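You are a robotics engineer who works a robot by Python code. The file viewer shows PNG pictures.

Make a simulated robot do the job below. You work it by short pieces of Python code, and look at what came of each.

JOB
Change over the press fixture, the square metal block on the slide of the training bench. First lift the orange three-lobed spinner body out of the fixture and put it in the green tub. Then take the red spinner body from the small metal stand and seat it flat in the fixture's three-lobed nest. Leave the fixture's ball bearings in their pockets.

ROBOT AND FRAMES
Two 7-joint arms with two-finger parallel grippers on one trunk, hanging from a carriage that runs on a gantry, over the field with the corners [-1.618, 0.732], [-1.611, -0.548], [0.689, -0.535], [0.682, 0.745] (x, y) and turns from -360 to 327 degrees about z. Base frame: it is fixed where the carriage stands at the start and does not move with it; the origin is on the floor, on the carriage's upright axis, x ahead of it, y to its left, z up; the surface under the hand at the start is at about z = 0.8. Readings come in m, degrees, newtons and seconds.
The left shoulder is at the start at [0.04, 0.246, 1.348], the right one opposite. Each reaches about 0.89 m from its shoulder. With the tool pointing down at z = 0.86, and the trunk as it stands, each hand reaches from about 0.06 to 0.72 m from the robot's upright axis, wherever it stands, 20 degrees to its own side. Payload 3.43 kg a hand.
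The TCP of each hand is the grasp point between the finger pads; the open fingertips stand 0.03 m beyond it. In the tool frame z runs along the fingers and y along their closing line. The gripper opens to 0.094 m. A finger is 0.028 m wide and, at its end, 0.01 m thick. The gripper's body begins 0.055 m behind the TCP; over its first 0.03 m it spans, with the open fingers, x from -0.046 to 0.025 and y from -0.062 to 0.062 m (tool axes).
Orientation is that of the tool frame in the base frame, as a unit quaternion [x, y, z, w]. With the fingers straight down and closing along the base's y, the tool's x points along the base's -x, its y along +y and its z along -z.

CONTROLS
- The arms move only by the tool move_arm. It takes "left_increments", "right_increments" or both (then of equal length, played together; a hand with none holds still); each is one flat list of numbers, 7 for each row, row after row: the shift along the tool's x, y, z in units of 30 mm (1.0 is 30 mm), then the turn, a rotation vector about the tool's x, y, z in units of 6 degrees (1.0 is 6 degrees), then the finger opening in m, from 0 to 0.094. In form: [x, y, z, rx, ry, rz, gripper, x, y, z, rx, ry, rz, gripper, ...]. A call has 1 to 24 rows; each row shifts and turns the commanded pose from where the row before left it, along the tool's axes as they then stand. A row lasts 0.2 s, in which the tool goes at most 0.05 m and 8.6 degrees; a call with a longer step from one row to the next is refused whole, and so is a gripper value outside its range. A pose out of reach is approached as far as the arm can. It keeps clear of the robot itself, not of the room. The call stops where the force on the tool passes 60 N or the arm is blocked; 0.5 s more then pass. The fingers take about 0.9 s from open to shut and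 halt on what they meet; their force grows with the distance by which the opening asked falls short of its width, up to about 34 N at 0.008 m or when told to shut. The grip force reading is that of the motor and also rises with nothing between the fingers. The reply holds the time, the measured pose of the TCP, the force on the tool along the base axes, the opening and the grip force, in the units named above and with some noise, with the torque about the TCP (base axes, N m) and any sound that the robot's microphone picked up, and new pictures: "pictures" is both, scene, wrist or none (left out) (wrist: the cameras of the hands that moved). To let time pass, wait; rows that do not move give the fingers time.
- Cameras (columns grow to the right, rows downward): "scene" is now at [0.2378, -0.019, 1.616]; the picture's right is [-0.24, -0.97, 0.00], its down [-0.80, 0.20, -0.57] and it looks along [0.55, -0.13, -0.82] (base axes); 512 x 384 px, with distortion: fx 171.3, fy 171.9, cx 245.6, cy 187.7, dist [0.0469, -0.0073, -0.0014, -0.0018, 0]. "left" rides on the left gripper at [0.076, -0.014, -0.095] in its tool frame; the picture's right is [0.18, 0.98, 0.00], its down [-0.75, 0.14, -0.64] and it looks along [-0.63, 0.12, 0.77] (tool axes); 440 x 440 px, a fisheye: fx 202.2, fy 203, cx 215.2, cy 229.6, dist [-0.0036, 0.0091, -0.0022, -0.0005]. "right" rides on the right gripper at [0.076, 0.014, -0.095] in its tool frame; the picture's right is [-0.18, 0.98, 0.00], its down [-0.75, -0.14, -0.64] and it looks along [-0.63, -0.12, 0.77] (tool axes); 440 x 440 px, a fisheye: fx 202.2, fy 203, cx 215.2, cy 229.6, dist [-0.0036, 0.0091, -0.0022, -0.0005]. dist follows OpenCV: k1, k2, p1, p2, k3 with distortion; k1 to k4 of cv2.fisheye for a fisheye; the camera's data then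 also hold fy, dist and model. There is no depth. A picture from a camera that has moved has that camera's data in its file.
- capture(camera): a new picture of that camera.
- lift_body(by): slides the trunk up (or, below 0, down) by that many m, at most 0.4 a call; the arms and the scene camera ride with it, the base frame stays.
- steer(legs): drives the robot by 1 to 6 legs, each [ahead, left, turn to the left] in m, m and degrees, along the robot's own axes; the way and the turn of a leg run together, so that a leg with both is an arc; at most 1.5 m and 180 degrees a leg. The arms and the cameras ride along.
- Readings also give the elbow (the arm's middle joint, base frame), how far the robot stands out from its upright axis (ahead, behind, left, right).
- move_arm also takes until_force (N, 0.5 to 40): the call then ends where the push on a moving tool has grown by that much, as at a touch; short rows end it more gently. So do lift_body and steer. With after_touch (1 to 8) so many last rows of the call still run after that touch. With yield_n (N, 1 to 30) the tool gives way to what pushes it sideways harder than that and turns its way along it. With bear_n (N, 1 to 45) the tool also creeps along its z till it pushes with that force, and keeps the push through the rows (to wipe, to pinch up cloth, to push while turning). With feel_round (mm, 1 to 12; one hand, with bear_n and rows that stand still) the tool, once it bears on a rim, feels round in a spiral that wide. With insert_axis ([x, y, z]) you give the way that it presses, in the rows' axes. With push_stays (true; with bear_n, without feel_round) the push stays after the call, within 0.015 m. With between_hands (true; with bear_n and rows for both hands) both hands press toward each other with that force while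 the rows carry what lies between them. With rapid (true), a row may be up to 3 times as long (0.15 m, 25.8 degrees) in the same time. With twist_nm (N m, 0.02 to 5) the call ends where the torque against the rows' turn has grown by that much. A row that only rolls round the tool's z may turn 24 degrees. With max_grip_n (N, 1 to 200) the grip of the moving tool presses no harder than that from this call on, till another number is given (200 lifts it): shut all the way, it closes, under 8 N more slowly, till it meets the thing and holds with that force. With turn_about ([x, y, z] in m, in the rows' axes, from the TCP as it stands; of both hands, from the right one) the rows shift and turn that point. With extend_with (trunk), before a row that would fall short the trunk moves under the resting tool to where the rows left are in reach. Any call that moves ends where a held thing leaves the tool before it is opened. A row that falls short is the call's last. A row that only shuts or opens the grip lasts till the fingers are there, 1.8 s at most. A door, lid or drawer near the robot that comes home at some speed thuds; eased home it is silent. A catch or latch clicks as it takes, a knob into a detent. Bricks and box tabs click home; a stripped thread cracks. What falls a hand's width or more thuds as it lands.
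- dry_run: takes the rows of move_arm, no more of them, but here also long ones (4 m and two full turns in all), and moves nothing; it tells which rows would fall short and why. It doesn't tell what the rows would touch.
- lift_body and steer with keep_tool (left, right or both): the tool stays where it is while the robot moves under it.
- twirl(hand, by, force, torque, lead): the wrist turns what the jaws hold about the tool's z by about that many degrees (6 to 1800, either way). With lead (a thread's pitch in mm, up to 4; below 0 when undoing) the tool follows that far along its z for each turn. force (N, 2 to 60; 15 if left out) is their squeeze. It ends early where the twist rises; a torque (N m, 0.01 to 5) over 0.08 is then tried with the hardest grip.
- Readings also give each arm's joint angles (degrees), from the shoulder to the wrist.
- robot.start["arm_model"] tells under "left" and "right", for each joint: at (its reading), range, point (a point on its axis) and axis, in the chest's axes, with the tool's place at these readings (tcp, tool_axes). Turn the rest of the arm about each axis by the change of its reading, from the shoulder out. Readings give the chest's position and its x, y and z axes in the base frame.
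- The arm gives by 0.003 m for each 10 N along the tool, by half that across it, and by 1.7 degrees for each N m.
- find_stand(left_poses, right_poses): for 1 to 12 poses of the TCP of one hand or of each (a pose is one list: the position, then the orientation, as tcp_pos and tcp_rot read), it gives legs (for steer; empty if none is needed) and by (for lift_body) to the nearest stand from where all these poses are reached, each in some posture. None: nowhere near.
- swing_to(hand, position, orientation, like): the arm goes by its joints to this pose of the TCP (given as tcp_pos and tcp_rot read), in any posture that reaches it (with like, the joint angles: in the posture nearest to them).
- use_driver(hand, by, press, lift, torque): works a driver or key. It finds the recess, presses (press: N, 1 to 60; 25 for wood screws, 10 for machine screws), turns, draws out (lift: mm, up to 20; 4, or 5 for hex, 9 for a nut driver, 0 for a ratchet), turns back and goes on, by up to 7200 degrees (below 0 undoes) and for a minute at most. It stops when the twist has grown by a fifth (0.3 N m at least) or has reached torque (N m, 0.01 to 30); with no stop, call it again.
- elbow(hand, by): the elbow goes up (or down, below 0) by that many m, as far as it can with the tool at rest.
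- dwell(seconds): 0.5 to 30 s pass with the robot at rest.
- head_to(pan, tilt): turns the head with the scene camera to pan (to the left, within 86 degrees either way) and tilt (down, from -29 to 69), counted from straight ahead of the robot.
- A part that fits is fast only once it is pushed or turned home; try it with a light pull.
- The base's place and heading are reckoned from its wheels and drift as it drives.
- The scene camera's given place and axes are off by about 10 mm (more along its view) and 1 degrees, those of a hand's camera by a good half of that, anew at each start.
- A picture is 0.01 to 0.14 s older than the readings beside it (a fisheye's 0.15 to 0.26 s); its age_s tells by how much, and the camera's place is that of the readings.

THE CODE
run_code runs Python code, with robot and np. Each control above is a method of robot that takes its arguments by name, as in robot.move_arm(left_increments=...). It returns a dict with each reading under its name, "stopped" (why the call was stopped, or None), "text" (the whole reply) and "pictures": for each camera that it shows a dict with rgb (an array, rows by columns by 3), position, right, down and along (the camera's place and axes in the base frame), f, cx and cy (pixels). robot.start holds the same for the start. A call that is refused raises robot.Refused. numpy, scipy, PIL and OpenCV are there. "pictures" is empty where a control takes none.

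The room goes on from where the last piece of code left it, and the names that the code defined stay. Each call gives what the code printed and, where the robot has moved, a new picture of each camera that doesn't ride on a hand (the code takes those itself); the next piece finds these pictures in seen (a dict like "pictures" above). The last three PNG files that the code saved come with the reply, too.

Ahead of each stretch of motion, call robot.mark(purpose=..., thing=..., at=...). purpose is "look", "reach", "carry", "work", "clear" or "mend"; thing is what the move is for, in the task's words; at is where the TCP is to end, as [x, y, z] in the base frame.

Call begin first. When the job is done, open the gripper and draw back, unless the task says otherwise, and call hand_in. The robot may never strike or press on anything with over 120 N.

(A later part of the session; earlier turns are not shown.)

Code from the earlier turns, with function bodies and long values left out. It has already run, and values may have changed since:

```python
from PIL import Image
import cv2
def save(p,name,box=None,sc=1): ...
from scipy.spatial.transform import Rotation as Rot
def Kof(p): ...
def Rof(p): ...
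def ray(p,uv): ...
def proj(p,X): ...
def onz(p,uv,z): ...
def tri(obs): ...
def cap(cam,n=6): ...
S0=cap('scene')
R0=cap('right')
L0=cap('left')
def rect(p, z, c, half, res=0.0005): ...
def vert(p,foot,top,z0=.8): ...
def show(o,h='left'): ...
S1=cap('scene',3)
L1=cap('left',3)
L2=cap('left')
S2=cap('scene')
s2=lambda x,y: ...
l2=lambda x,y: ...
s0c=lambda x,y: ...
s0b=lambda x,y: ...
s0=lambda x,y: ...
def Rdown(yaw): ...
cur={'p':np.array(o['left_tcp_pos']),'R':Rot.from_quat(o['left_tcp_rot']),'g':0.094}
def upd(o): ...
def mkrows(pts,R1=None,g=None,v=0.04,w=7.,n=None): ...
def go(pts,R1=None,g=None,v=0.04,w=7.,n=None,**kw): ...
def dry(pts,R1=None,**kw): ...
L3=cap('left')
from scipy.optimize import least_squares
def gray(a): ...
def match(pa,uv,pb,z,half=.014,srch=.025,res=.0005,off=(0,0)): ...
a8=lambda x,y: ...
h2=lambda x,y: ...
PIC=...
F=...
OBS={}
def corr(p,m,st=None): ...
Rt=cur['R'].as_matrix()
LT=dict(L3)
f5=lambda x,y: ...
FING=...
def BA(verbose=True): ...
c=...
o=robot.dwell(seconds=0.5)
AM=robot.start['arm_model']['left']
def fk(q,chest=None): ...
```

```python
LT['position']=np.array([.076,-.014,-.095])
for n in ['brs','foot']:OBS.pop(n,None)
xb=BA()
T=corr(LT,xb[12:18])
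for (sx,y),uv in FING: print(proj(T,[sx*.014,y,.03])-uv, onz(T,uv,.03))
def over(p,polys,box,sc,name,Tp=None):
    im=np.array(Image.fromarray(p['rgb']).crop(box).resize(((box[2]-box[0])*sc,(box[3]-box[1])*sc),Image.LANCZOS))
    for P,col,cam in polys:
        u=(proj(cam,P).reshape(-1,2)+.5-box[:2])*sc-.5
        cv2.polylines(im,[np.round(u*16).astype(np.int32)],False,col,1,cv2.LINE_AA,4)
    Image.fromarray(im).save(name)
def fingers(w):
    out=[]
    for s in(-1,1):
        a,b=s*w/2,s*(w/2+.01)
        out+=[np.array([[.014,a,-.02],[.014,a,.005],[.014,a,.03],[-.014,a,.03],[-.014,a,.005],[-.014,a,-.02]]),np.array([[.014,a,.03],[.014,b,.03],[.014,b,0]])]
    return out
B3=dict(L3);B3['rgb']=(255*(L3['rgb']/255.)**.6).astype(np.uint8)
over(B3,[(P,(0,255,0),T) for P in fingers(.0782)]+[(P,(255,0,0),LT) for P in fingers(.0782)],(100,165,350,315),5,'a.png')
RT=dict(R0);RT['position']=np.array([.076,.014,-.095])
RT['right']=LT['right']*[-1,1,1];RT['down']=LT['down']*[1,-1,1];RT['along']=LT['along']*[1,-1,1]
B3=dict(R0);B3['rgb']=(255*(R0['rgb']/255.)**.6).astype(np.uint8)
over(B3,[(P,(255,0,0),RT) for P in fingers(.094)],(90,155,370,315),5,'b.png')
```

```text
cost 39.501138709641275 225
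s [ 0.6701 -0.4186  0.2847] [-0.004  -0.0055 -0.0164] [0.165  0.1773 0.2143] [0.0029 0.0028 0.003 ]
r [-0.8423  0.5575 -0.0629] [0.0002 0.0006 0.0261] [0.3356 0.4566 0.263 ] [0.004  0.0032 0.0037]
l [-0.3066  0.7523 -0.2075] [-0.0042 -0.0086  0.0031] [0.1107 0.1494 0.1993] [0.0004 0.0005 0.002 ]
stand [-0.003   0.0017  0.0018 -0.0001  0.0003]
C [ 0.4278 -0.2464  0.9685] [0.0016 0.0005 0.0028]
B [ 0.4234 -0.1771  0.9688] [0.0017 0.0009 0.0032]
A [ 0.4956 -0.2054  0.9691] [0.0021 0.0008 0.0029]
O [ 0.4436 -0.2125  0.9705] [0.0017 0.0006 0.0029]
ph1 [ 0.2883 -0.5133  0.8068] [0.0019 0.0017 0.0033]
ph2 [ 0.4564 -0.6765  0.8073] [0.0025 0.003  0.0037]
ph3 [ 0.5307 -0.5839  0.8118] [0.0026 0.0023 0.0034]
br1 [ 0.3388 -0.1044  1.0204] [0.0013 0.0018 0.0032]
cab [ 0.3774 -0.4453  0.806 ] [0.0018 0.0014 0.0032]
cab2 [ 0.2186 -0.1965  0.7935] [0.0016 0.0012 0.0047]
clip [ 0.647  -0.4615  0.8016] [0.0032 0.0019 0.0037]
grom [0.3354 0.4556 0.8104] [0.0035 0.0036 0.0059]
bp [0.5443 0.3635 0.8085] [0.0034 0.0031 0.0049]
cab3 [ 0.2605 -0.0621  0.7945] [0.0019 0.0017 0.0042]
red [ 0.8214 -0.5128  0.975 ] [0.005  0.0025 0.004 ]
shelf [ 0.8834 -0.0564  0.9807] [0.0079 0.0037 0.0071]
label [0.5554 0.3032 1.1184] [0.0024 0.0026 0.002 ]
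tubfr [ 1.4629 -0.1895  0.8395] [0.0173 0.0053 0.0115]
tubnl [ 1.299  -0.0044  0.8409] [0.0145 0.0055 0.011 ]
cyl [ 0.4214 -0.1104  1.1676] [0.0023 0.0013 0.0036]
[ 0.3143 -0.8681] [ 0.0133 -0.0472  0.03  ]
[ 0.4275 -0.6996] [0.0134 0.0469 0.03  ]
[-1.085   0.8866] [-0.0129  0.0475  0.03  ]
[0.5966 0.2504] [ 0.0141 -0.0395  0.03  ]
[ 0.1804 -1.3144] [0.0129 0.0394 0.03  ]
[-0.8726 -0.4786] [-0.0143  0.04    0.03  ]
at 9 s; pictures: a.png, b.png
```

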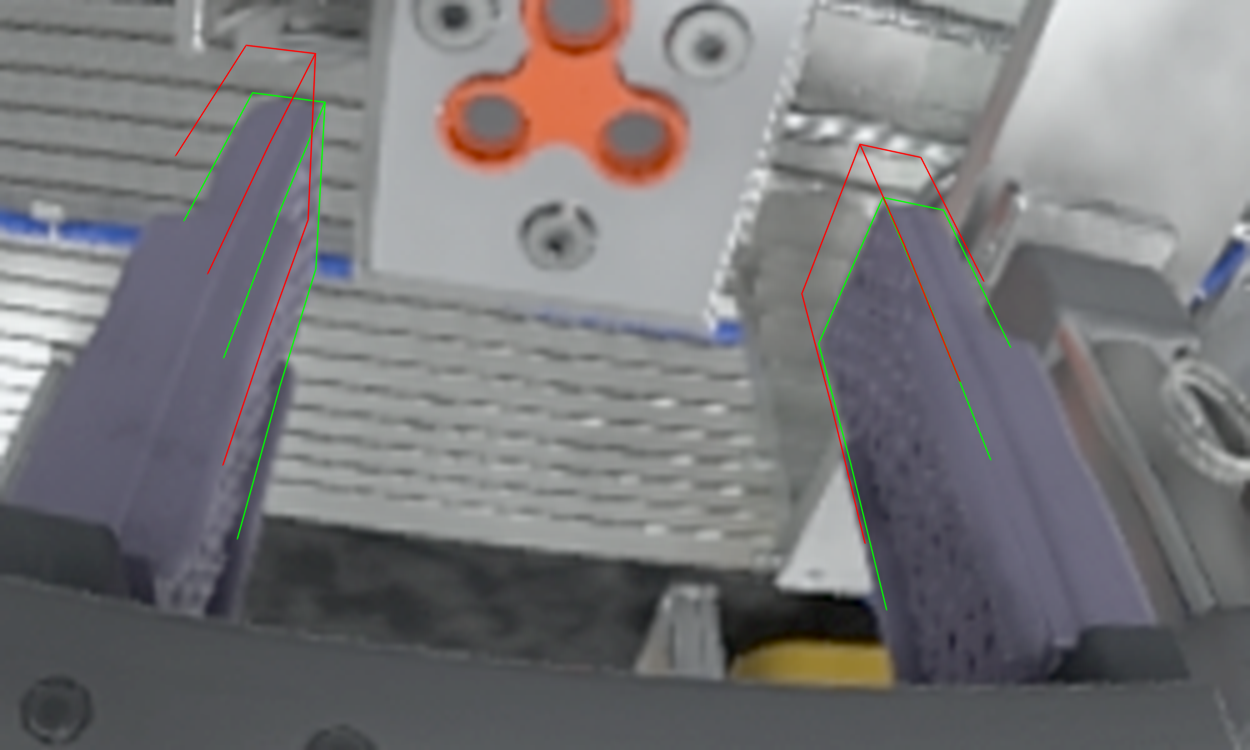

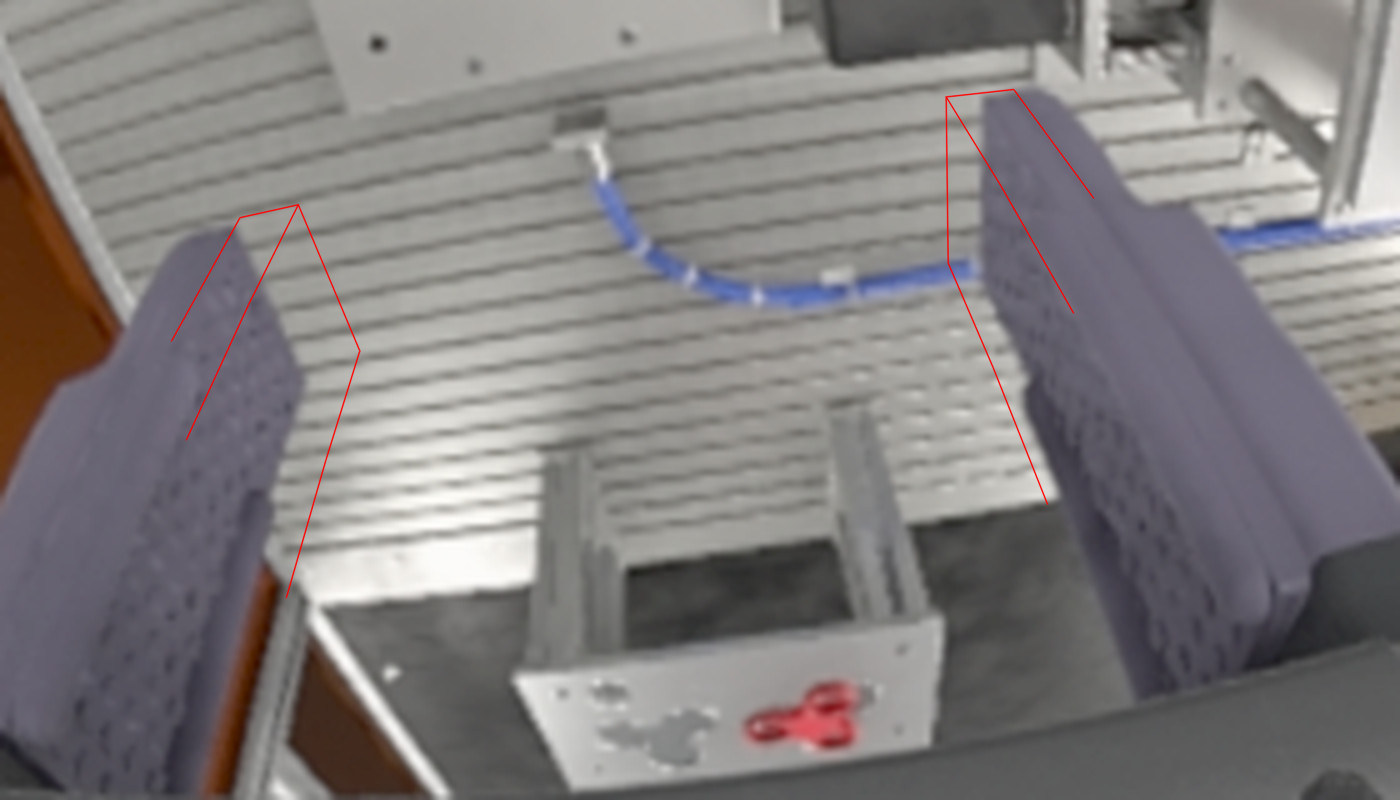

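```python
ML=xb[12:18].copy();MS=xb[:6].copy()
from scipy.ndimage import map_coordinates
C3=corr(L3,ML)
def grid(p,z,c,half,res,step=.01):
    im=rect(p,z,c,half,res).copy();n=im.shape[0]
    for x in np.arange(np.ceil((c[0]-half)/step)*step,c[0]+half,step):
        i=int((c[0]+half-x)/res);cv2.putText(im,'%.2f'%x,(0,i+4),0,.4,(255,255,0),1)
        for y in np.arange(np.ceil((c[1]-half)/step)*step,c[1]+half,step):
            j=int((c[1]+half-y)/res);cv2.circle(im,(j,i),1,(0,255,255),-1)
    for y in np.arange(np.ceil((c[1]-half)/step)*step,c[1]+half,step):
        j=int((c[1]+half-y)/res);cv2.putText(im,'%.2f'%y,(j-20,12),0,.4,(255,255,0),1)
    return im
save(grid(C3,.971,(.45,-.21),.07,.00014),'a.png')
CR=corr(R0,xb[6:12],xb[18:21])
save(grid(CR,.971,(.45,-.21),.07,.00014),'b.png')
CS0=corr(S0,MS,xb[18:21]);CS2=corr(S2,MS)
save(np.hstack([grid(CS0,.975,(.82,-.53),.08,.00025,.02),grid(CS2,.975,(.82,-.53),.08,.00025,.02)]),'c.png')
print(C3['position'],CR['position'])
```

```text
[ 0.3179 -0.2365  1.2215] [ 0.2995 -0.5279  1.2646]
at 9 s; pictures: a.png, b.png, c.png
```

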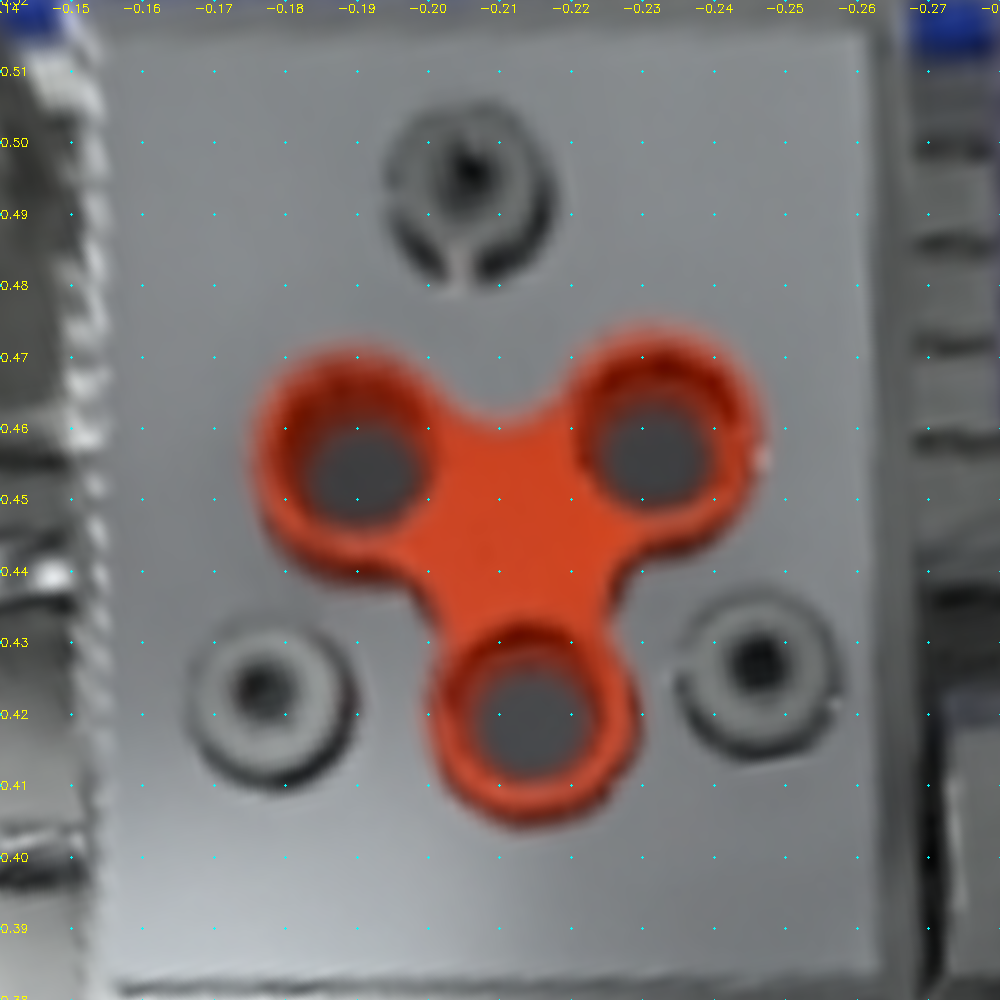

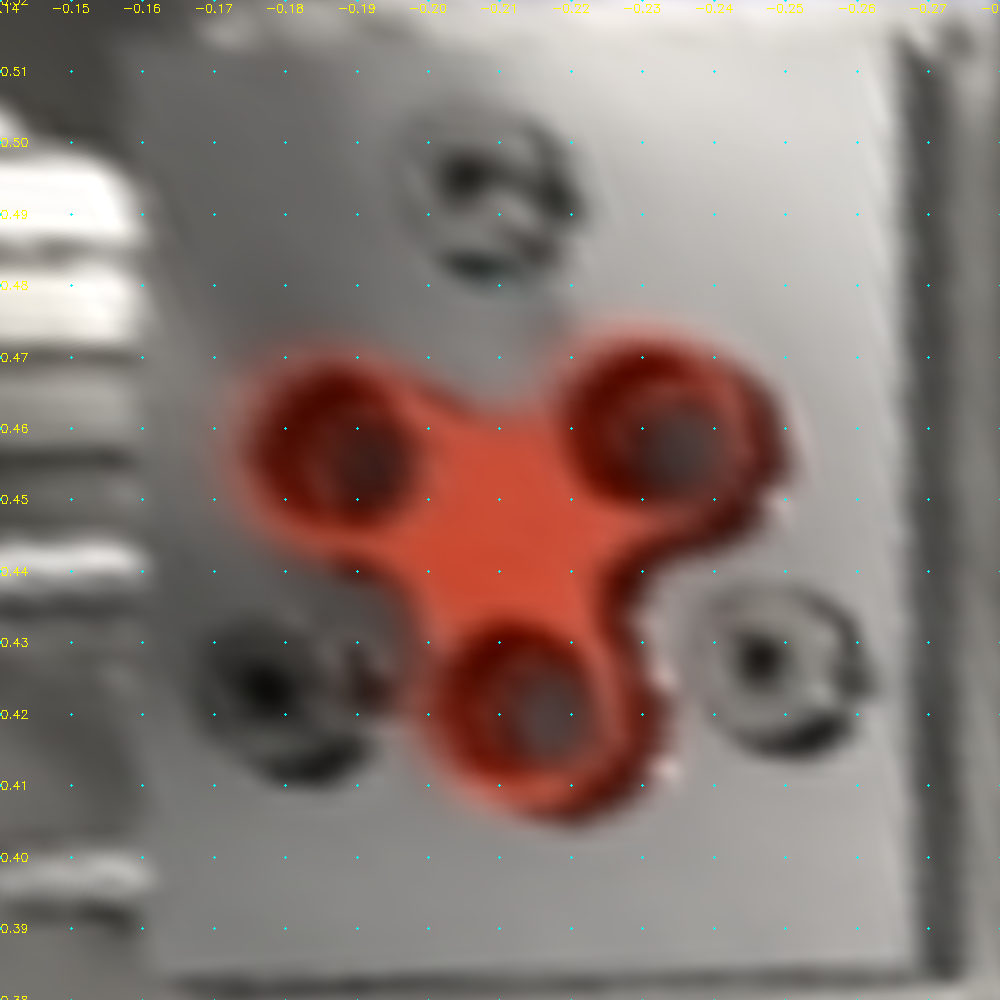

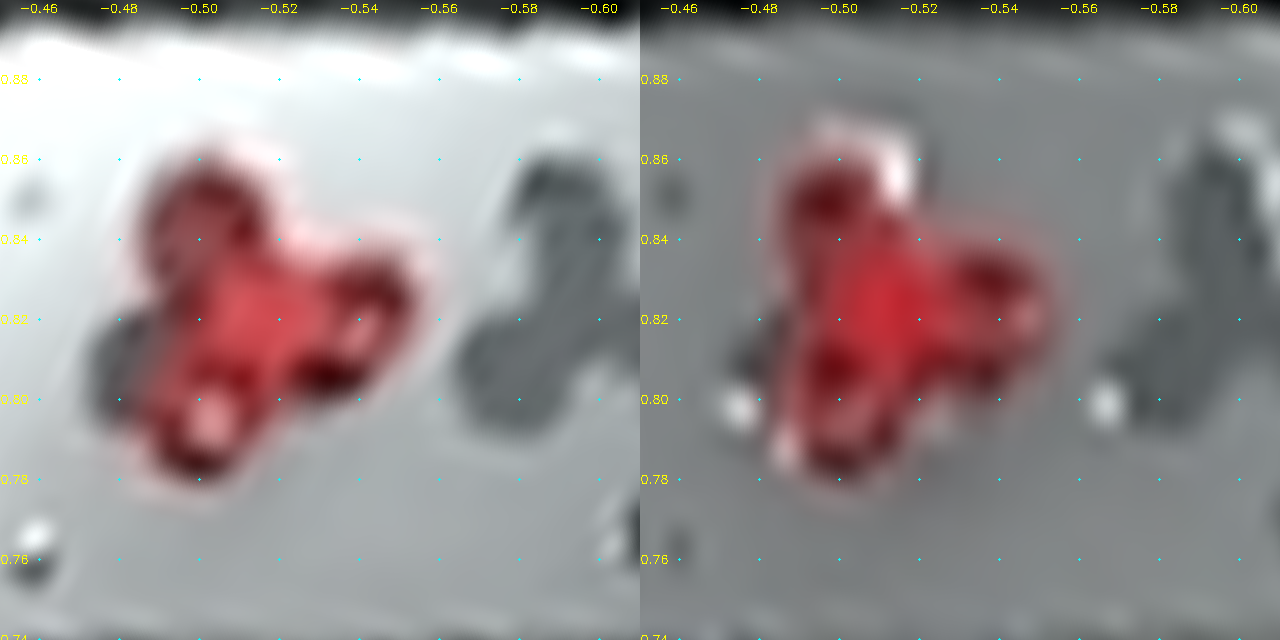

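```python
robot.mark(purpose="look",thing="press fixture",at=cur['p'].tolist())
o=robot.head_to(pan=35,tilt=69)
S3=cap('scene',4);save(S3,'a.png',None,2.5)
CS3=corr(S3,MS);print(CS3['position'])
for dz in [0,.1,.2,.3,.4]: print(dz,proj(CS3,[[-0.11+.094,-.5186,1.499-dz],[-0.11,-.5186,1.499-dz]])*2.5)
```

```text
[ 0.0973 -0.4804  1.7674]
0 [[ 545.7355  916.4094]
 [ 392.4802 1188.5092]]
0.1 [[568.731  829.4211]
 [472.7504 995.8122]]
0.2 [[580.5976 784.5027]
 [511.2337 902.4644]]
0.3 [[587.8422 757.0859]
 [533.5935 848.1172]]
0.4 [[592.7266 738.6076]
 [548.1913 812.6269]]
at 10 s; pictures: scene, a.png
```

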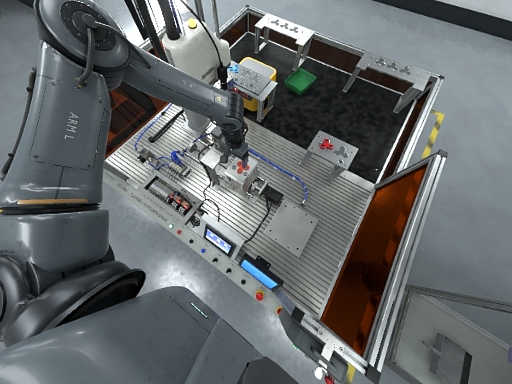

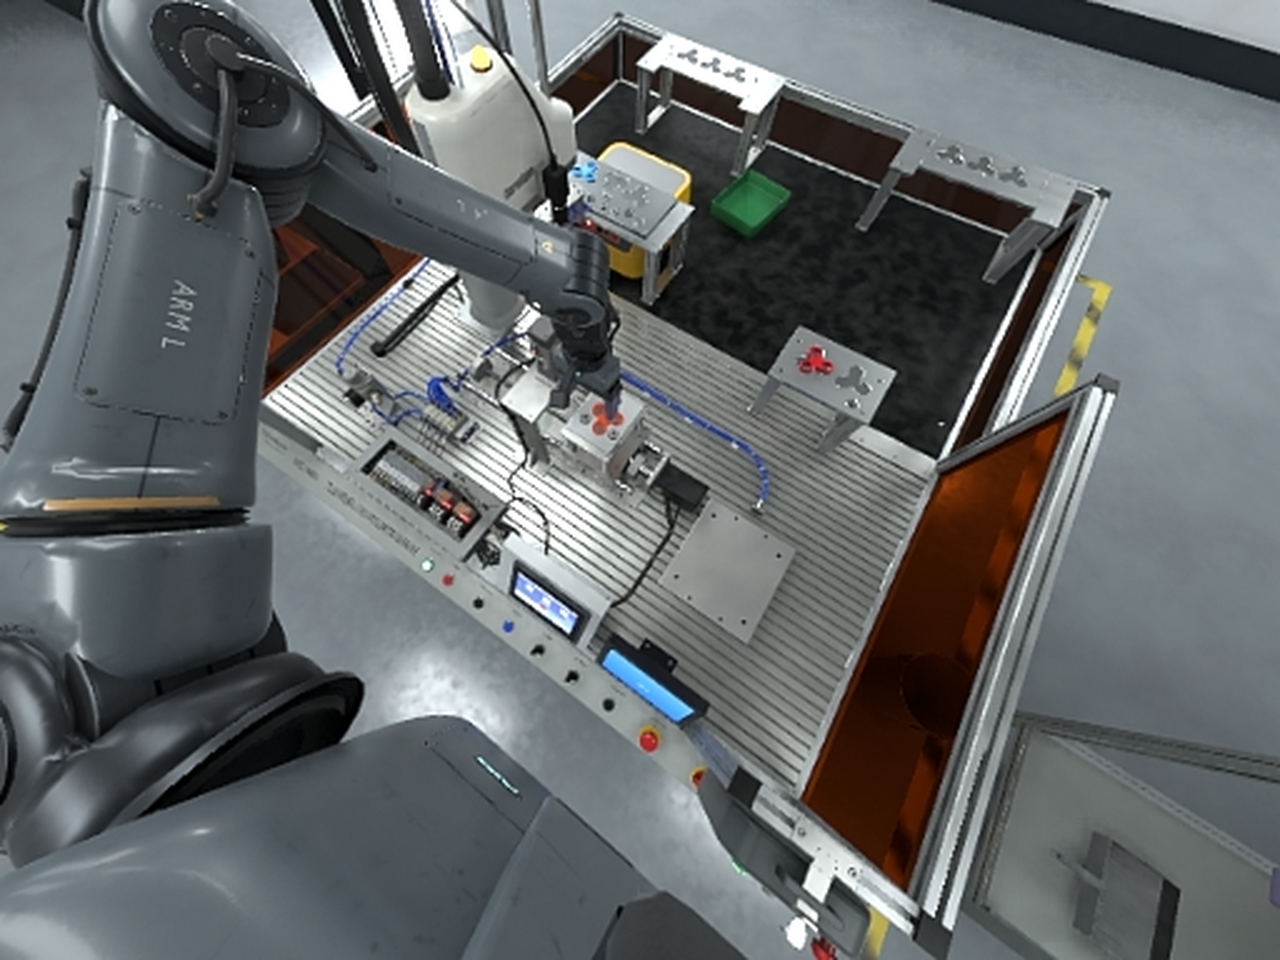

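```python
ch=np.array(o['chest position'])
Rh=Rot.from_matrix(np.array([[0,0,-1],[1,0,0],[0,-1,0]],float).T)
print(np.linalg.det(Rh.as_matrix()),Rh.as_matrix())
for d in [0.0,.1,.15,.2,.25,.3,.35,.4]:
    print(d,end=' ');dry([ch+[0,0,-d]],Rh,n=1)
save(S2,'a.png',(270,270,400,370),7)
save(S3,'b.png',(260,290,390,384),7)
save(S0,'c.png',(420,270,512,384),7)
```

```text
1.0 [[ 0.  1.  0.]
 [ 0.  0. -1.]
 [-1.  0.  0.]]
0.0 left hand would fall short: row 1 (row 1: joint 4 at its end (1 is at the shoulder); short by 0.48 m and 83.0 degrees; no clear posture reaches the last pose from here; with extend_with the robot looks for a place from which the rows are in reach)
0.1 left hand would fall short: row 1 (row 1: joint 4 at its end (1 is at the shoulder); short by 0.434 m and 81.0 degrees; no clear posture reaches the last pose from here; with extend_with the robot looks for a place from which the rows are in reach)
0.15 left hand would fall short: row 1 (row 1: joint 1, 4 at its end (1 is at the shoulder); short by 0.413 m and 79.0 degrees; no clear posture reaches the last pose from here; with extend_with the robot looks for a place from which the rows are in reach)
0.2 left hand would fall short: row 1 (row 1: joint 1, 4 at its end (1 is at the shoulder); short by 0.393 m and 78.0 degrees; the last pose is in reach with the trunk moved by 0.1 m; with extend_with the robot looks for a place from which the rows are in reach)
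0.25 left hand would fall short: row 1 (row 1: joint 1, 4 at its end (1 is at the shoulder); short by 0.372 m and 75.0 degrees; the last pose is in reach with the trunk moved by 0.05 m; with extend_with the robot looks for a place from which the rows are in reach)
0.3 left hand would fall short: row 1 (row 1: joint 4 at its end (1 is at the shoulder); short by 0.347 m and 71.0 degrees; another posture of the arm reaches the last pose; with extend_with the robot looks for a place from which the rows are in reach)
0.35 left hand would fall short: row 1 (row 1: joint 1, 4 at its end (1 is at the shoulder); short by 0.327 m and 66.0 degrees; another posture of the arm reaches the last pose; with extend_with the robot looks for a place from which the rows are in reach)
0.4 left hand would fall short: row 1 (row 1: joint 1 at its end (1 is at the shoulder); short by 0.355 m and 73.0 degrees; another posture of the arm reaches the last pose; with extend_with the robot looks for a place from which the rows are in reach)
at 10 s; pictures: scene, a.png, b.png, c.png
```

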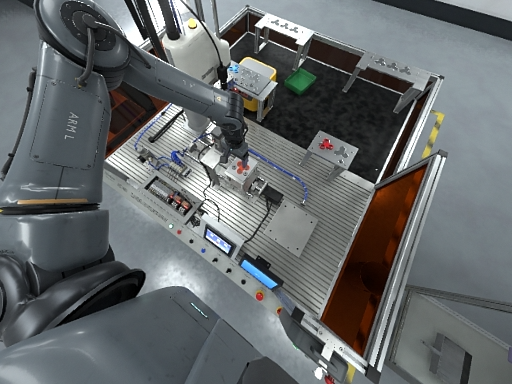

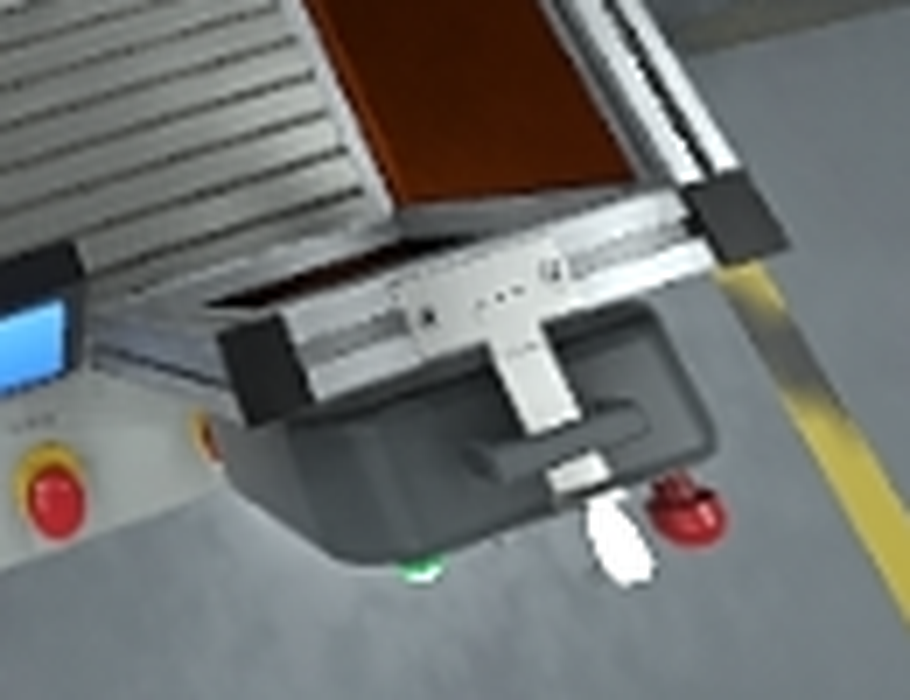

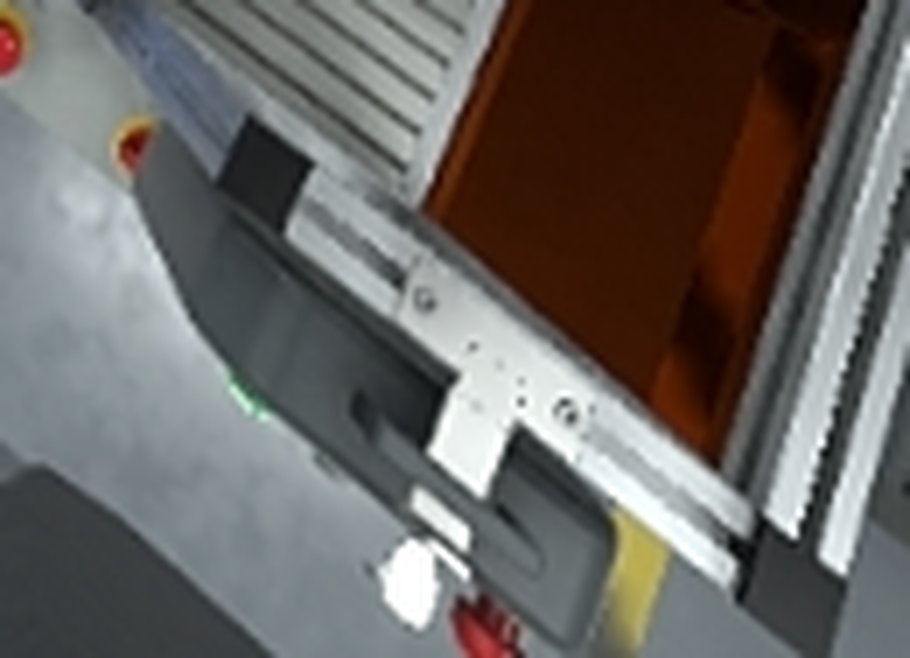

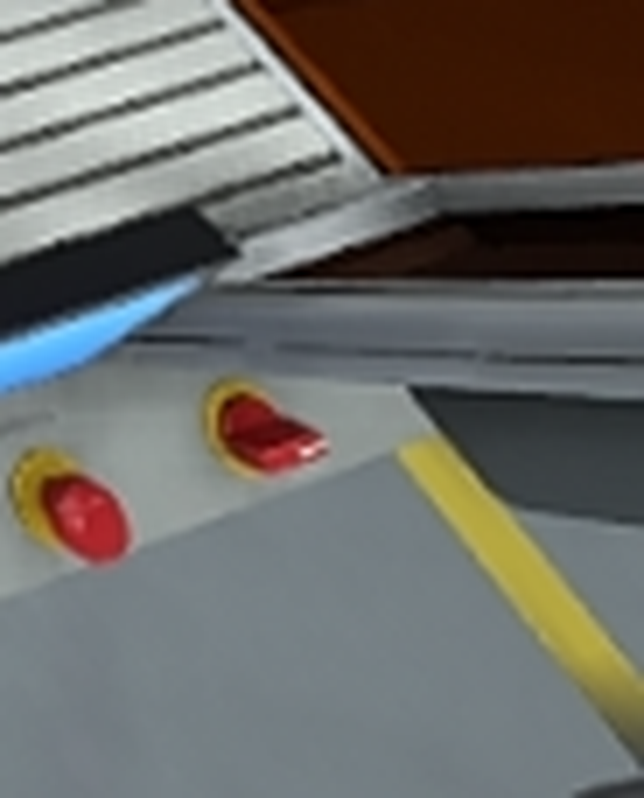

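```python
print('post',tri([(CS2,(270+268/7-.5,270+370/7-.5)),(CS3,(260+265/7-.5,290+172/7-.5))]))
print('screw',tri([(CS2,(270+427/7-.5,270+317/7-.5)),(CS3,(260+425/7-.5,290+298/7-.5))]))
print('far post',tri([(CS0,s0(1172,315)[1]),(CS2,s2(1390,268)[1]),(CS3,(1106/2.5-.5,383/2.5-.5))]))
print('scara cam',tri([(CS0,s0b(493,520)[1]),(CS2,s2(280,520)[1]),(CS3,(555/2.5-.5,165/2.5-.5))]))
lo,hi=np.array(AM['range']).T
def ik(p,R,chest,q0,wq=1e-4,margin=3):
    def f(q):
        P,Rm,_=fk(q,chest);return np.r_[P-p,.2*Rot.from_matrix(Rm@R.as_matrix().T).as_rotvec(),wq*np.radians(q-q0)]
    s=least_squares(f,np.clip(q0,lo+margin+.1,hi-margin-.1),bounds=(lo+margin,hi-margin));return s.x,np.linalg.norm(s.fun[:6])
qn=np.array(o['left_joint angles'])
for cx in(-.11,-.05,0.,.05):
  for cz in(1.4,1.37,1.34,1.31,1.28,1.25):
    q,e=ik(np.array([.457,-.211,.997]),Rdown(4.4),[cx,-.5186,cz],qn,margin=1);print(cx,cz,q.round(0),round(e,4))
```

```text
post (array([ 0.0527, -0.7122,  1.0781]), [array([-0.2, -0.2]), array([0. , 0.2])])
screw (array([ 0.0539, -0.791 ,  1.0801]), [array([-0.2, -0.2]), array([0. , 0.3])])
far post (array([ 0.8784, -0.8993,  1.148 ]), [array([-0.1, -0.3]), array([-0.1,  1.2]), array([ 1.6, -0.9])])
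scara cam (array([ 0.6117, -0.0045,  1.3121]), [array([-0.2, -0.6]), array([-0.2,  0.7]), array([0.4, 0.1])])
-0.11 1.4 [-65. 146.  24.  94. -29.  14. 153.] 0.0548
-0.11 1.37 [-65. 146.  28.  92. -35.  16. 151.] 0.0383
-0.11 1.34 [-65. 146.  33.  90. -42.  19. 149.] 0.0243
-0.11 1.31 [-65. 146.  38.  88. -50.  21. 147.] 0.013
-0.11 1.28 [-65. 146.  43.  85. -58.  23. 144.] 0.0041
-0.11 1.25 [-64. 146.  46.  84. -63.  24. 142.] 0.0
-0.05 1.4 [-65. 146.  23. 100. -32.  11. 155.] 0.027
-0.05 1.37 [-65. 146.  28.  98. -39.  14. 154.] 0.0098
-0.05 1.34 [-65. 144.  34.  98. -48.  15. 152.] 0.0
-0.05 1.31 [-60. 145.  33.  99. -48.  18. 153.] 0.0
-0.05 1.28 [-56. 144.  34. 101. -51.  20. 152.] 0.0
-0.05 1.25 [-53. 143.  35. 101. -55.  22. 151.] 0.0
0.0 1.4 [-65. 146.  23. 106. -34.   7. 157.] 0.0075
0.0 1.37 [-65. 141.  30. 106. -44.   8. 155.] 0.0
0.0 1.34 [-63. 138.  35. 108. -50.   9. 154.] 0.0
0.0 1.31 [-56. 140.  31. 110. -49.  12. 156.] 0.0
0.0 1.28 [-52. 139.  32. 112. -52.  15. 156.] 0.0
0.0 1.25 [-47. 140.  30. 113. -53.  19. 156.] 0.0
0.05 1.4 [-65. 142.  24. 114. -37.   1. 158.] 0.0
0.05 1.37 [-65. 134.  33. 116. -49.   0. 156.] 0.0
0.05 1.34 [-57. 136.  29. 119. -47.   4. 158.] 0.0
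0.05 1.31 [-53. 135.  29. 121. -50.   7. 158.] 0.0
0.05 1.28 [-48. 134.  30. 122. -53.  10. 159.] 0.0
0.05 1.25 [-43. 134.  30. 123. -56.  14. 159.] 0.0
at 10 s; pictures: none, as the robot has not moved
```

```python
rng=np.random.default_rng(0)
def sols(p,R,chest,N=25):
    out=[]
    for i in range(N):
        q,e=ik(np.array(p),R,chest,rng.uniform(lo,hi),wq=1e-5)
        if e<1e-4: out.append(q)
    return sorted(out,key=lambda q:fk(q,chest)[2][3,2])
for nm,p,yw,chs in [('tub',[1.335,-.12,.86],20,[.68,-.45,1.3]),('tub',[1.335,-.12,.86],20,[.68,-.45,1.35]),('red',[.832,-.519,1.0],-30,[.4,-.49,1.42]),('fix',[.458,-.211,.997],4.4,[.05,-.49,1.42]),('fix',[.458,-.211,.997],4.4,[.28,-.49,1.42])]:
    print(nm,chs)
    for q in sols(p,Rdown(yw),chs,14): print(q.round(0),fk(q,chs)[2][3].round(3))
```

```text
tub [0.68, -0.45, 1.3]
[ 60.  15. -11.  19. -57. -70.  68.] [ 1.02  -0.124  1.16 ]
[ 68.   1.  29.   7.  58. -58. -46.] [ 1.044 -0.185  1.197]
[ 68.  13. -24.   5. -58. -57.  70.] [ 1.039 -0.138  1.201]
[  79.    6.  140.   19.   57.   39. -112.] [ 1.044 -0.15   1.21 ]
tub [0.68, -0.45, 1.35]
[ 47.   7.   4.  32.  -9. -80.  21.] [ 0.988 -0.16   1.145]
[ 49.   3.   8.  29.  19. -78.  -6.] [ 0.996 -0.182  1.153]
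[ 58.  12.  -9.  13. -36. -66.  48.] [ 1.019 -0.139  1.201]
[ 61.  11. -11.   7. -36. -63.  48.] [ 1.027 -0.143  1.217]
red [0.4, -0.49, 1.42]
[  11.  -19.  -18.   89.  -42. -111.   31.] [ 0.532 -0.362  1.115]
[ 73.   5. -95.  80. -81. -16. 135.] [ 0.764 -0.248  1.316]
[ 73.   5. -95.  80. -81. -16. 135.] [ 0.764 -0.248  1.317]
[ 73.   5. -96.  81. -80. -15. 136.] [ 0.765 -0.248  1.319]
[  82.    3. -107.   83.  -71.   -6.  140.] [ 0.775 -0.257  1.361]
fix [0.05, -0.49, 1.42]
[  -1.   -0.    5.  113.    0. -112.   -1.] [ 0.113 -0.242  1.081]
[  -1.   -0.    5.  113.    0. -112.   -1.] [ 0.113 -0.242  1.081]
[ 60.  54. -80. 107. -81. -21. 144.] [0.288 0.011 1.313]
[ 60.  54. -80. 107. -81. -21. 144.] [0.288 0.011 1.313]
[ 61.  54. -82. 107. -80. -20. 144.] [0.289 0.012 1.317]
[  77.   54. -102.  108.  -71.  -15.  148.] [0.308 0.011 1.361]
[  99.   46. -134.  111.  -53.   -6.  155.] [ 0.343 -0.017  1.438]
[ 102.   43. -139.  111.  -49.   -5.  156.] [ 0.349 -0.026  1.452]
fix [0.28, -0.49, 1.42]
at 10 s; pictures: none, as the robot has not moved
```

```python
robot.mark(purpose="reach",thing="orange spinner body",at=[0.455,-0.211,1.025])
o=robot.steer(legs=[[0.15,0.03,0]],keep_tool='left');upd(o);show(o)
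L4=cap('left');C4=corr(L4,ML)
def toolcam(p):
    Rm=Rof(p)@np.linalg.inv(Rof(LT));U,_,Vt=np.linalg.svd(Rm);Rm=U@Vt
    return p['position']-Rm@LT['position'],Rm
print(toolcam(L4))
u,sc=match(C3,proj(C3,[.4458,-.212,.971]),C4,.971,.045,.02,.00025);print(onz(C4,u,.971),sc)
dry([[0.455,-0.211,1.13]],Rdown(4.4))
```

```text
stopped None
time_s 14.0
left_tcp_pos [0.394, -0.2173, 1.1343]
left_tcp_rot [-0.001, 1.0, 0.0, 0.0]
left_ft_force [-0.1, 0.1, -0.5]
left_wrist_torque [0.01, 0.0, -0.02]
left_gripper_width 0.0782
left_grip_force 0.0
left_joint angles [-61.3, 138.0, 29.9, 127.2, -45.9, -4.5, 162.0]
left_elbow [0.3243, -0.0262, 1.6003]
robot x, y, heading [0.0413, -0.4875, 0.2]
chest position [0.0397, -0.4888, 1.4989]
stands out [0.416, 0.094, 0.542, 0.629]
(array([ 0.3972, -0.2169,  1.1346]), array([[-1.    , -0.0015, -0.    ],
       [-0.0015,  1.    ,  0.0004],
       [ 0.    ,  0.0004, -1.    ]]))
[ 0.4424 -0.2124  0.971 ] 0.97978795
every row is in reach
at 14 s; pictures: scene
```

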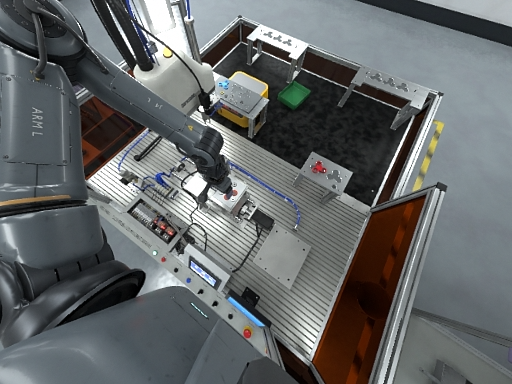

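```python
o=go([[0.452,-0.212,1.13]],Rdown(4.4),g=0.085,v=.03)
L5=cap('left',4);print(toolcam(L5))
o=robot.lift_body(by=-0.105);upd(o);show(o)
L6=cap('left');print(toolcam(L6));C6=corr(L6,ML)
save(L6,'a.png',None,2.5)
save(grid(C6,.971,(.445,-.21),.07,.00014),'b.png')
```

```text
stopped None
time_s 14.9
left_tcp_pos [0.4537, -0.2115, 1.1302]
left_tcp_rot [-0.036, 0.999, 0.0, -0.001]
left_ft_force [-0.6, 0.8, 0.3]
left_wrist_torque [0.04, 0.04, 0.03]
left_gripper_width 0.085
left_grip_force 0.0
left_joint angles [-63.9, 141.2, 32.0, 116.0, -45.3, 2.3, 161.7]
left_elbow [0.3399, -0.039, 1.5951]
robot x, y, heading [0.0415, -0.4874, 0.2]
chest position [0.0401, -0.4889, 1.4989]
stands out [0.466, 0.094, 0.528, 0.629]
* left joints allow a turn about the tool's z of [330.0, -10.0]
(array([ 0.4553, -0.2121,  1.1305]), array([[-0.9974, -0.0722, -0.0024],
       [-0.0722,  0.9974,  0.0005],
       [ 0.0023,  0.0007, -1.    ]]))
stopped None
time_s 16.7
left_tcp_pos [0.4555, -0.2132, 1.026]
left_tcp_rot [-0.036, 0.999, 0.0, 0.0]
left_ft_force [-0.7, 0.4, -1.1]
left_wrist_torque [0.03, 0.0, -0.03]
left_gripper_width 0.085
left_grip_force 0.1
left_joint angles [-63.9, 141.1, 32.1, 116.2, -45.4, 2.1, 161.6]
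left_elbow [0.3382, -0.043, 1.4904]
robot x, y, heading [0.0415, -0.4874, 0.2]
chest position [0.0412, -0.4877, 1.3939]
stands out [0.465, 0.094, 0.529, 0.629]
(array([ 0.4552, -0.2122,  1.0263]), array([[-0.9974, -0.072 , -0.0018],
       [-0.072 ,  0.9974,  0.0005],
       [ 0.0017,  0.0007, -1.    ]]))
at 17 s; pictures: scene, a.png, b.png
```

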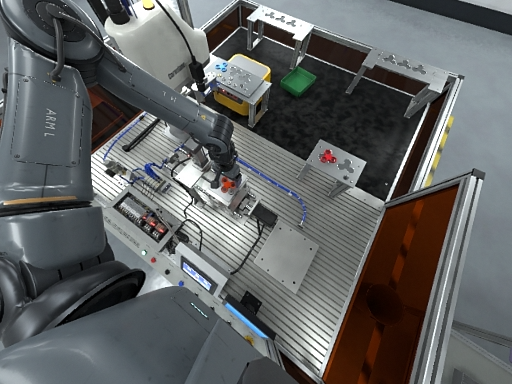

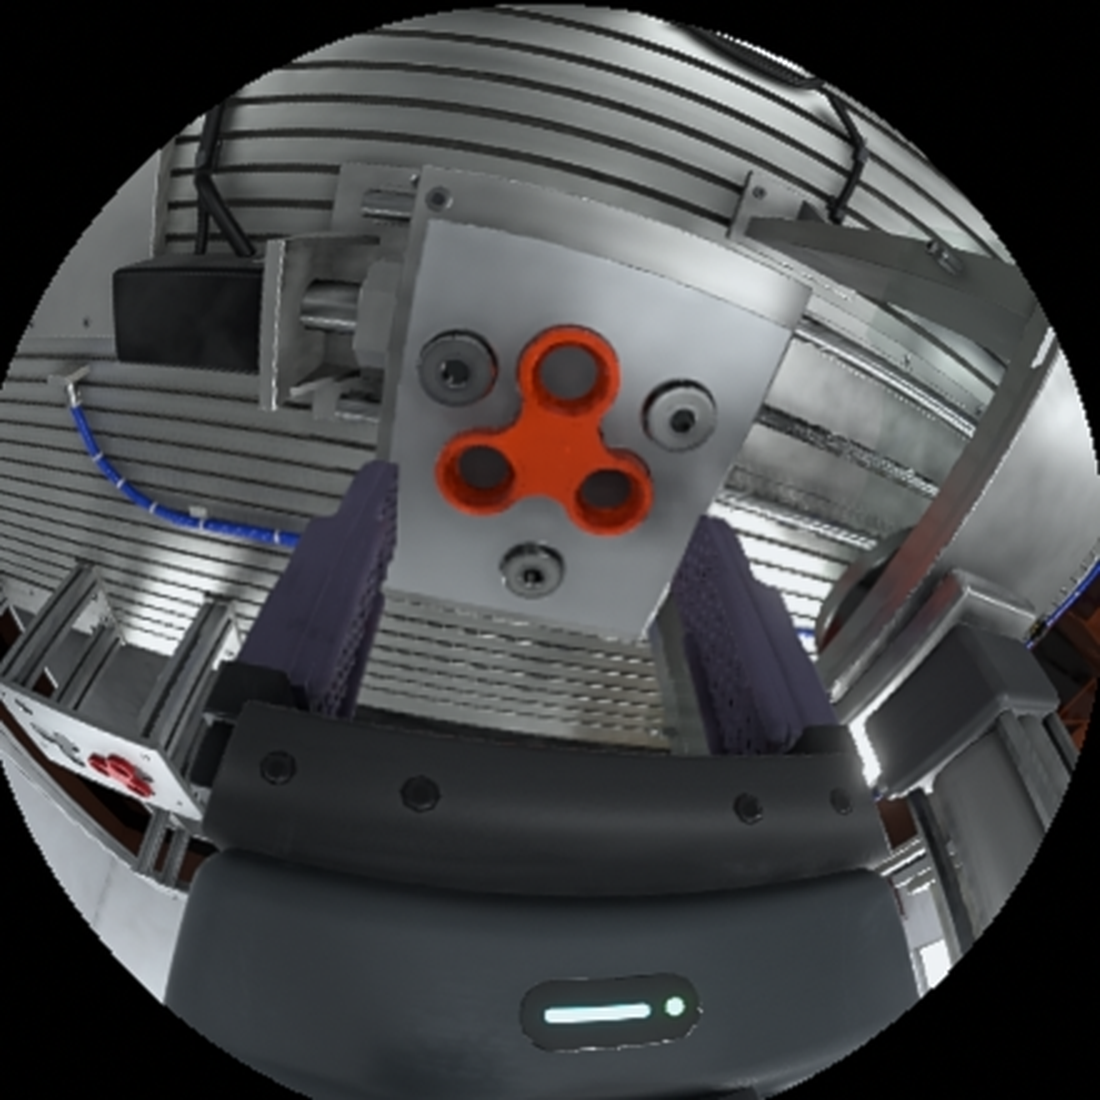

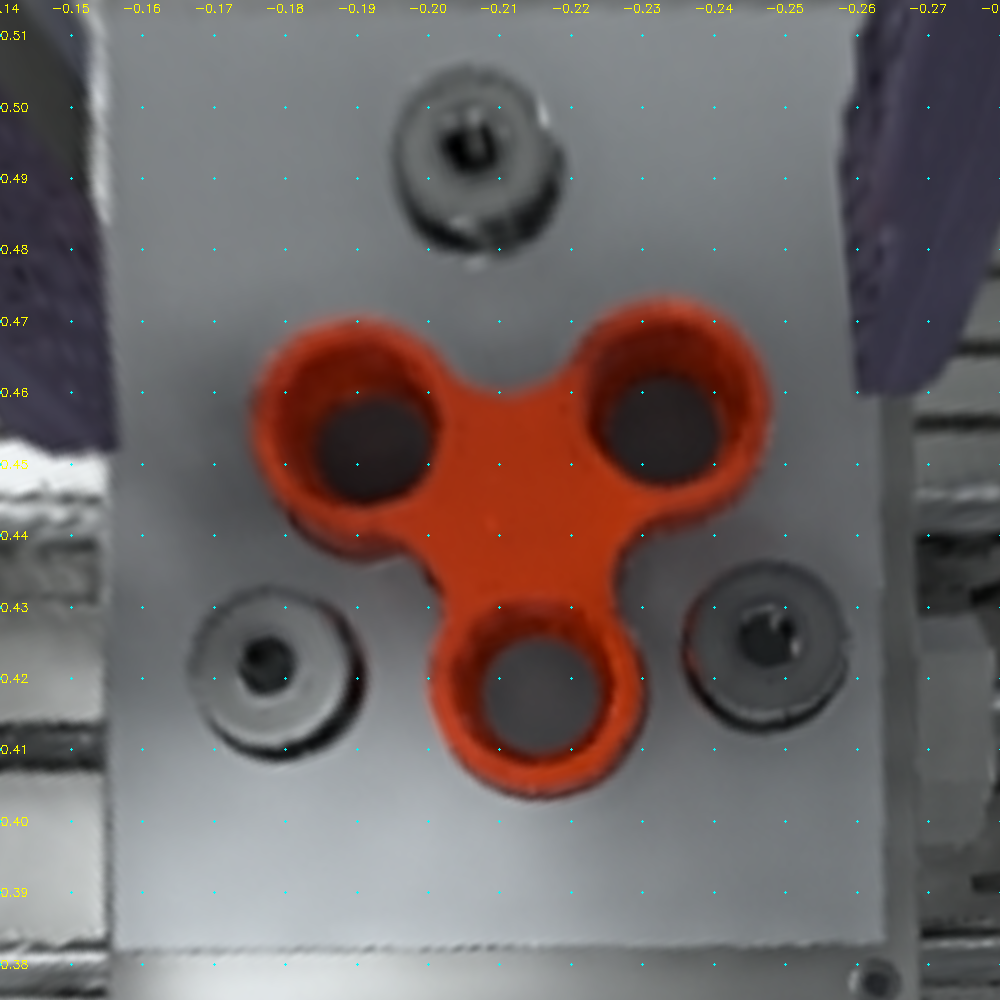

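```python
def samp(p,img,X):
    u=proj(p,X).reshape(-1,2);return map_coordinates(img,[u[:,1],u[:,0]],order=3,mode='nearest')
def fitspin(p,z,c,ang,a=.0254,r=.0145,fix=False,lobes=(0,1,2),far=-.05,span=100,excl=None):
    rgb=p['rgb'].astype(float);img=rgb[...,0]-.5*(rgb[...,1]+rgb[...,2])
    x=np.array([c[0],c[1],np.radians(ang),a,r])
    for it in range(3):
        E=[]
        for k in lobes:
            th=x[2]+k*2*np.pi/3;L=x[:2]+x[3]*np.array([np.cos(th),np.sin(th)])
            ph=th+np.radians(np.arange(-span,span+1,5));D=np.c_[np.cos(ph),np.sin(ph)]
            t=x[4]+np.linspace(-.003,.003,41)
            P=L+D[:,None,:]*t[None,:,None];V=samp(p,img,np.c_[P.reshape(-1,2),np.full(P.size//2,z)]).reshape(len(D),-1)
            for d,v in zip(D,V):
                w=L+d*x[4]-p['position'][:2]
                if d@w/np.linalg.norm(w)<far: continue
                if excl is not None and excl(k,d): continue
                i0=v[:30].argmax();h=(v[i0]+v[-4:].mean())/2
                if v[i0]-v[-4:].mean()<35: continue
                i=i0+np.argmax(v[i0:]<h);E.append((k,*(L+d*(t[i-1]+(v[i-1]-h)/(v[i-1]-v[i])*(t[1]-t[0])))))
        E=np.array(E)
        def f(y):
            th=y[2]+E[:,0]*2*np.pi/3
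            return np.r_[np.hypot(E[:,1]-y[0]-y[3]*np.cos(th),E[:,2]-y[1]-y[3]*np.sin(th))-y[4],(y[3:]-[a,r])*(100 if fix else .01)]
        s=least_squares(f,x,loss='soft_l1',f_scale=.0003,x_scale=[1,1,40,1,1]);x=s.x
    return np.r_[x[:2],np.degrees(x[2]),x[3]*1000,x[4]*1000,np.std(s.fun)*1000,len(E)]
C5=corr(L5,ML)
for C in (C3,C4,C5,C6): print(fitspin(C,.971,(.444,-.2125),184),C['position'])
def simil(pa,pb,z,ca,cb,half=.06,res=.0003,mask=None,ang=0):
    A=cv2.GaussianBlur(gray(rect(pa,z,ca,half,res)),(0,0),2);B=cv2.GaussianBlur(gray(rect(pb,z,cb,half,res)),(0,0),2)
    W=np.eye(2,3,dtype=np.float32);n=A.shape[0]
    if mask is None: mask=np.zeros((n,n),np.uint8);cv2.circle(mask,(n//2,n//2),int(.05/res),1,-1)
    cc,W=cv2.findTransformECC(A,B,W,cv2.MOTION_AFFINE,(3,200,1e-7),mask,1);return cc,W
for C,c in((C3,(.4458,-.212)),(C4,(.4424,-.2124)),(C5,(.4445,-.2125))):
    cc,W=simil(C,C6,.971,c,(.4445,-.213));s=np.sqrt(np.linalg.det(W[:,:2]));ha,hb=C['position'][2]-.971,C6['position'][2]-.971
    print(cc,W.ravel(),s,'dz',(s-1)/(1/hb-1/ha))
```

```text
[  0.4458  -0.2119 184.5504  24.5488  14.438    0.1582  69.    ] [ 0.3179 -0.2365  1.2215]
[  0.4426  -0.2122 183.8759  24.5875  14.282    0.2266  69.    ] [ 0.3175 -0.2361  1.2217]
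[  0.45    -0.2122 184.8752  24.4444  14.5348   0.2109  75.    ] [ 0.3773 -0.2368  1.2178]
[  0.4448  -0.2124 184.0525  25.0491  14.5642   0.2285  76.    ] [ 0.3772 -0.2369  1.1135]
0.8826350704143969 [ 1.0085  0.0057 -2.3794  0.0026  0.9942  0.0453] 1.0013067 dz 0.0004318232982448753
0.8870728316189674 [ 1.0147  0.0106 -4.8425 -0.0062  0.9997  0.2447] 1.0072075 dz 0.0023794603490608374
0.8629375416208523 [ 1.0223  0.001  -4.2485  0.0033  1.0037 18.9652] 1.0129818 dz 0.004376674076874383
at 17 s; pictures: none, as the robot has not moved
```

```python
def look(n=6):
    o=robot.dwell(seconds=0.5);upd(o);L=cap('left',n);tp,tR=toolcam(L)
    print('read',cur['p'],'cam',tp,'yaw',np.degrees(np.arctan2(-tR[1,0],-tR[0,0])).round(2),'z',tR[:,2],'F',o['left_mean force'],'w',o['left_gripper_width'],'age',L['age_s'])
    C=corr(L,ML);C['tp']=tp;C['tR']=tR;C['raw']=L;C['read']=cur['p'].copy();return C
C7=look();print(fitspin(C7,.971,(.444,-.2125),184))
for C,c in((C4,(.4424,-.2124)),(C6,(.4445,-.213))):
    cc,W=simil(C,C7,.971,c,(.4445,-.213));s=np.sqrt(np.linalg.det(W[:,:2]));print(cc,W.ravel(),s)
```

```text
read [ 0.4555 -0.2132  1.0262] cam [ 0.4553 -0.2123  1.0264] yaw 4.13 z [-0.0024  0.0011 -1.    ] F [0.3, 0.25, -0.31] w 0.085 age 0.205
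[  0.4437  -0.2124 184.0633  24.9907  14.5707   0.2053  77.    ]
0.881014541240494 [ 1.0154  0.0107 -4.9513 -0.0066  1.0007  2.8352] 1.008077
0.9921136463389654 [0.9996 0.     0.0148 0.     1.     2.7338] 0.9997963
at 17 s; pictures: scene
```

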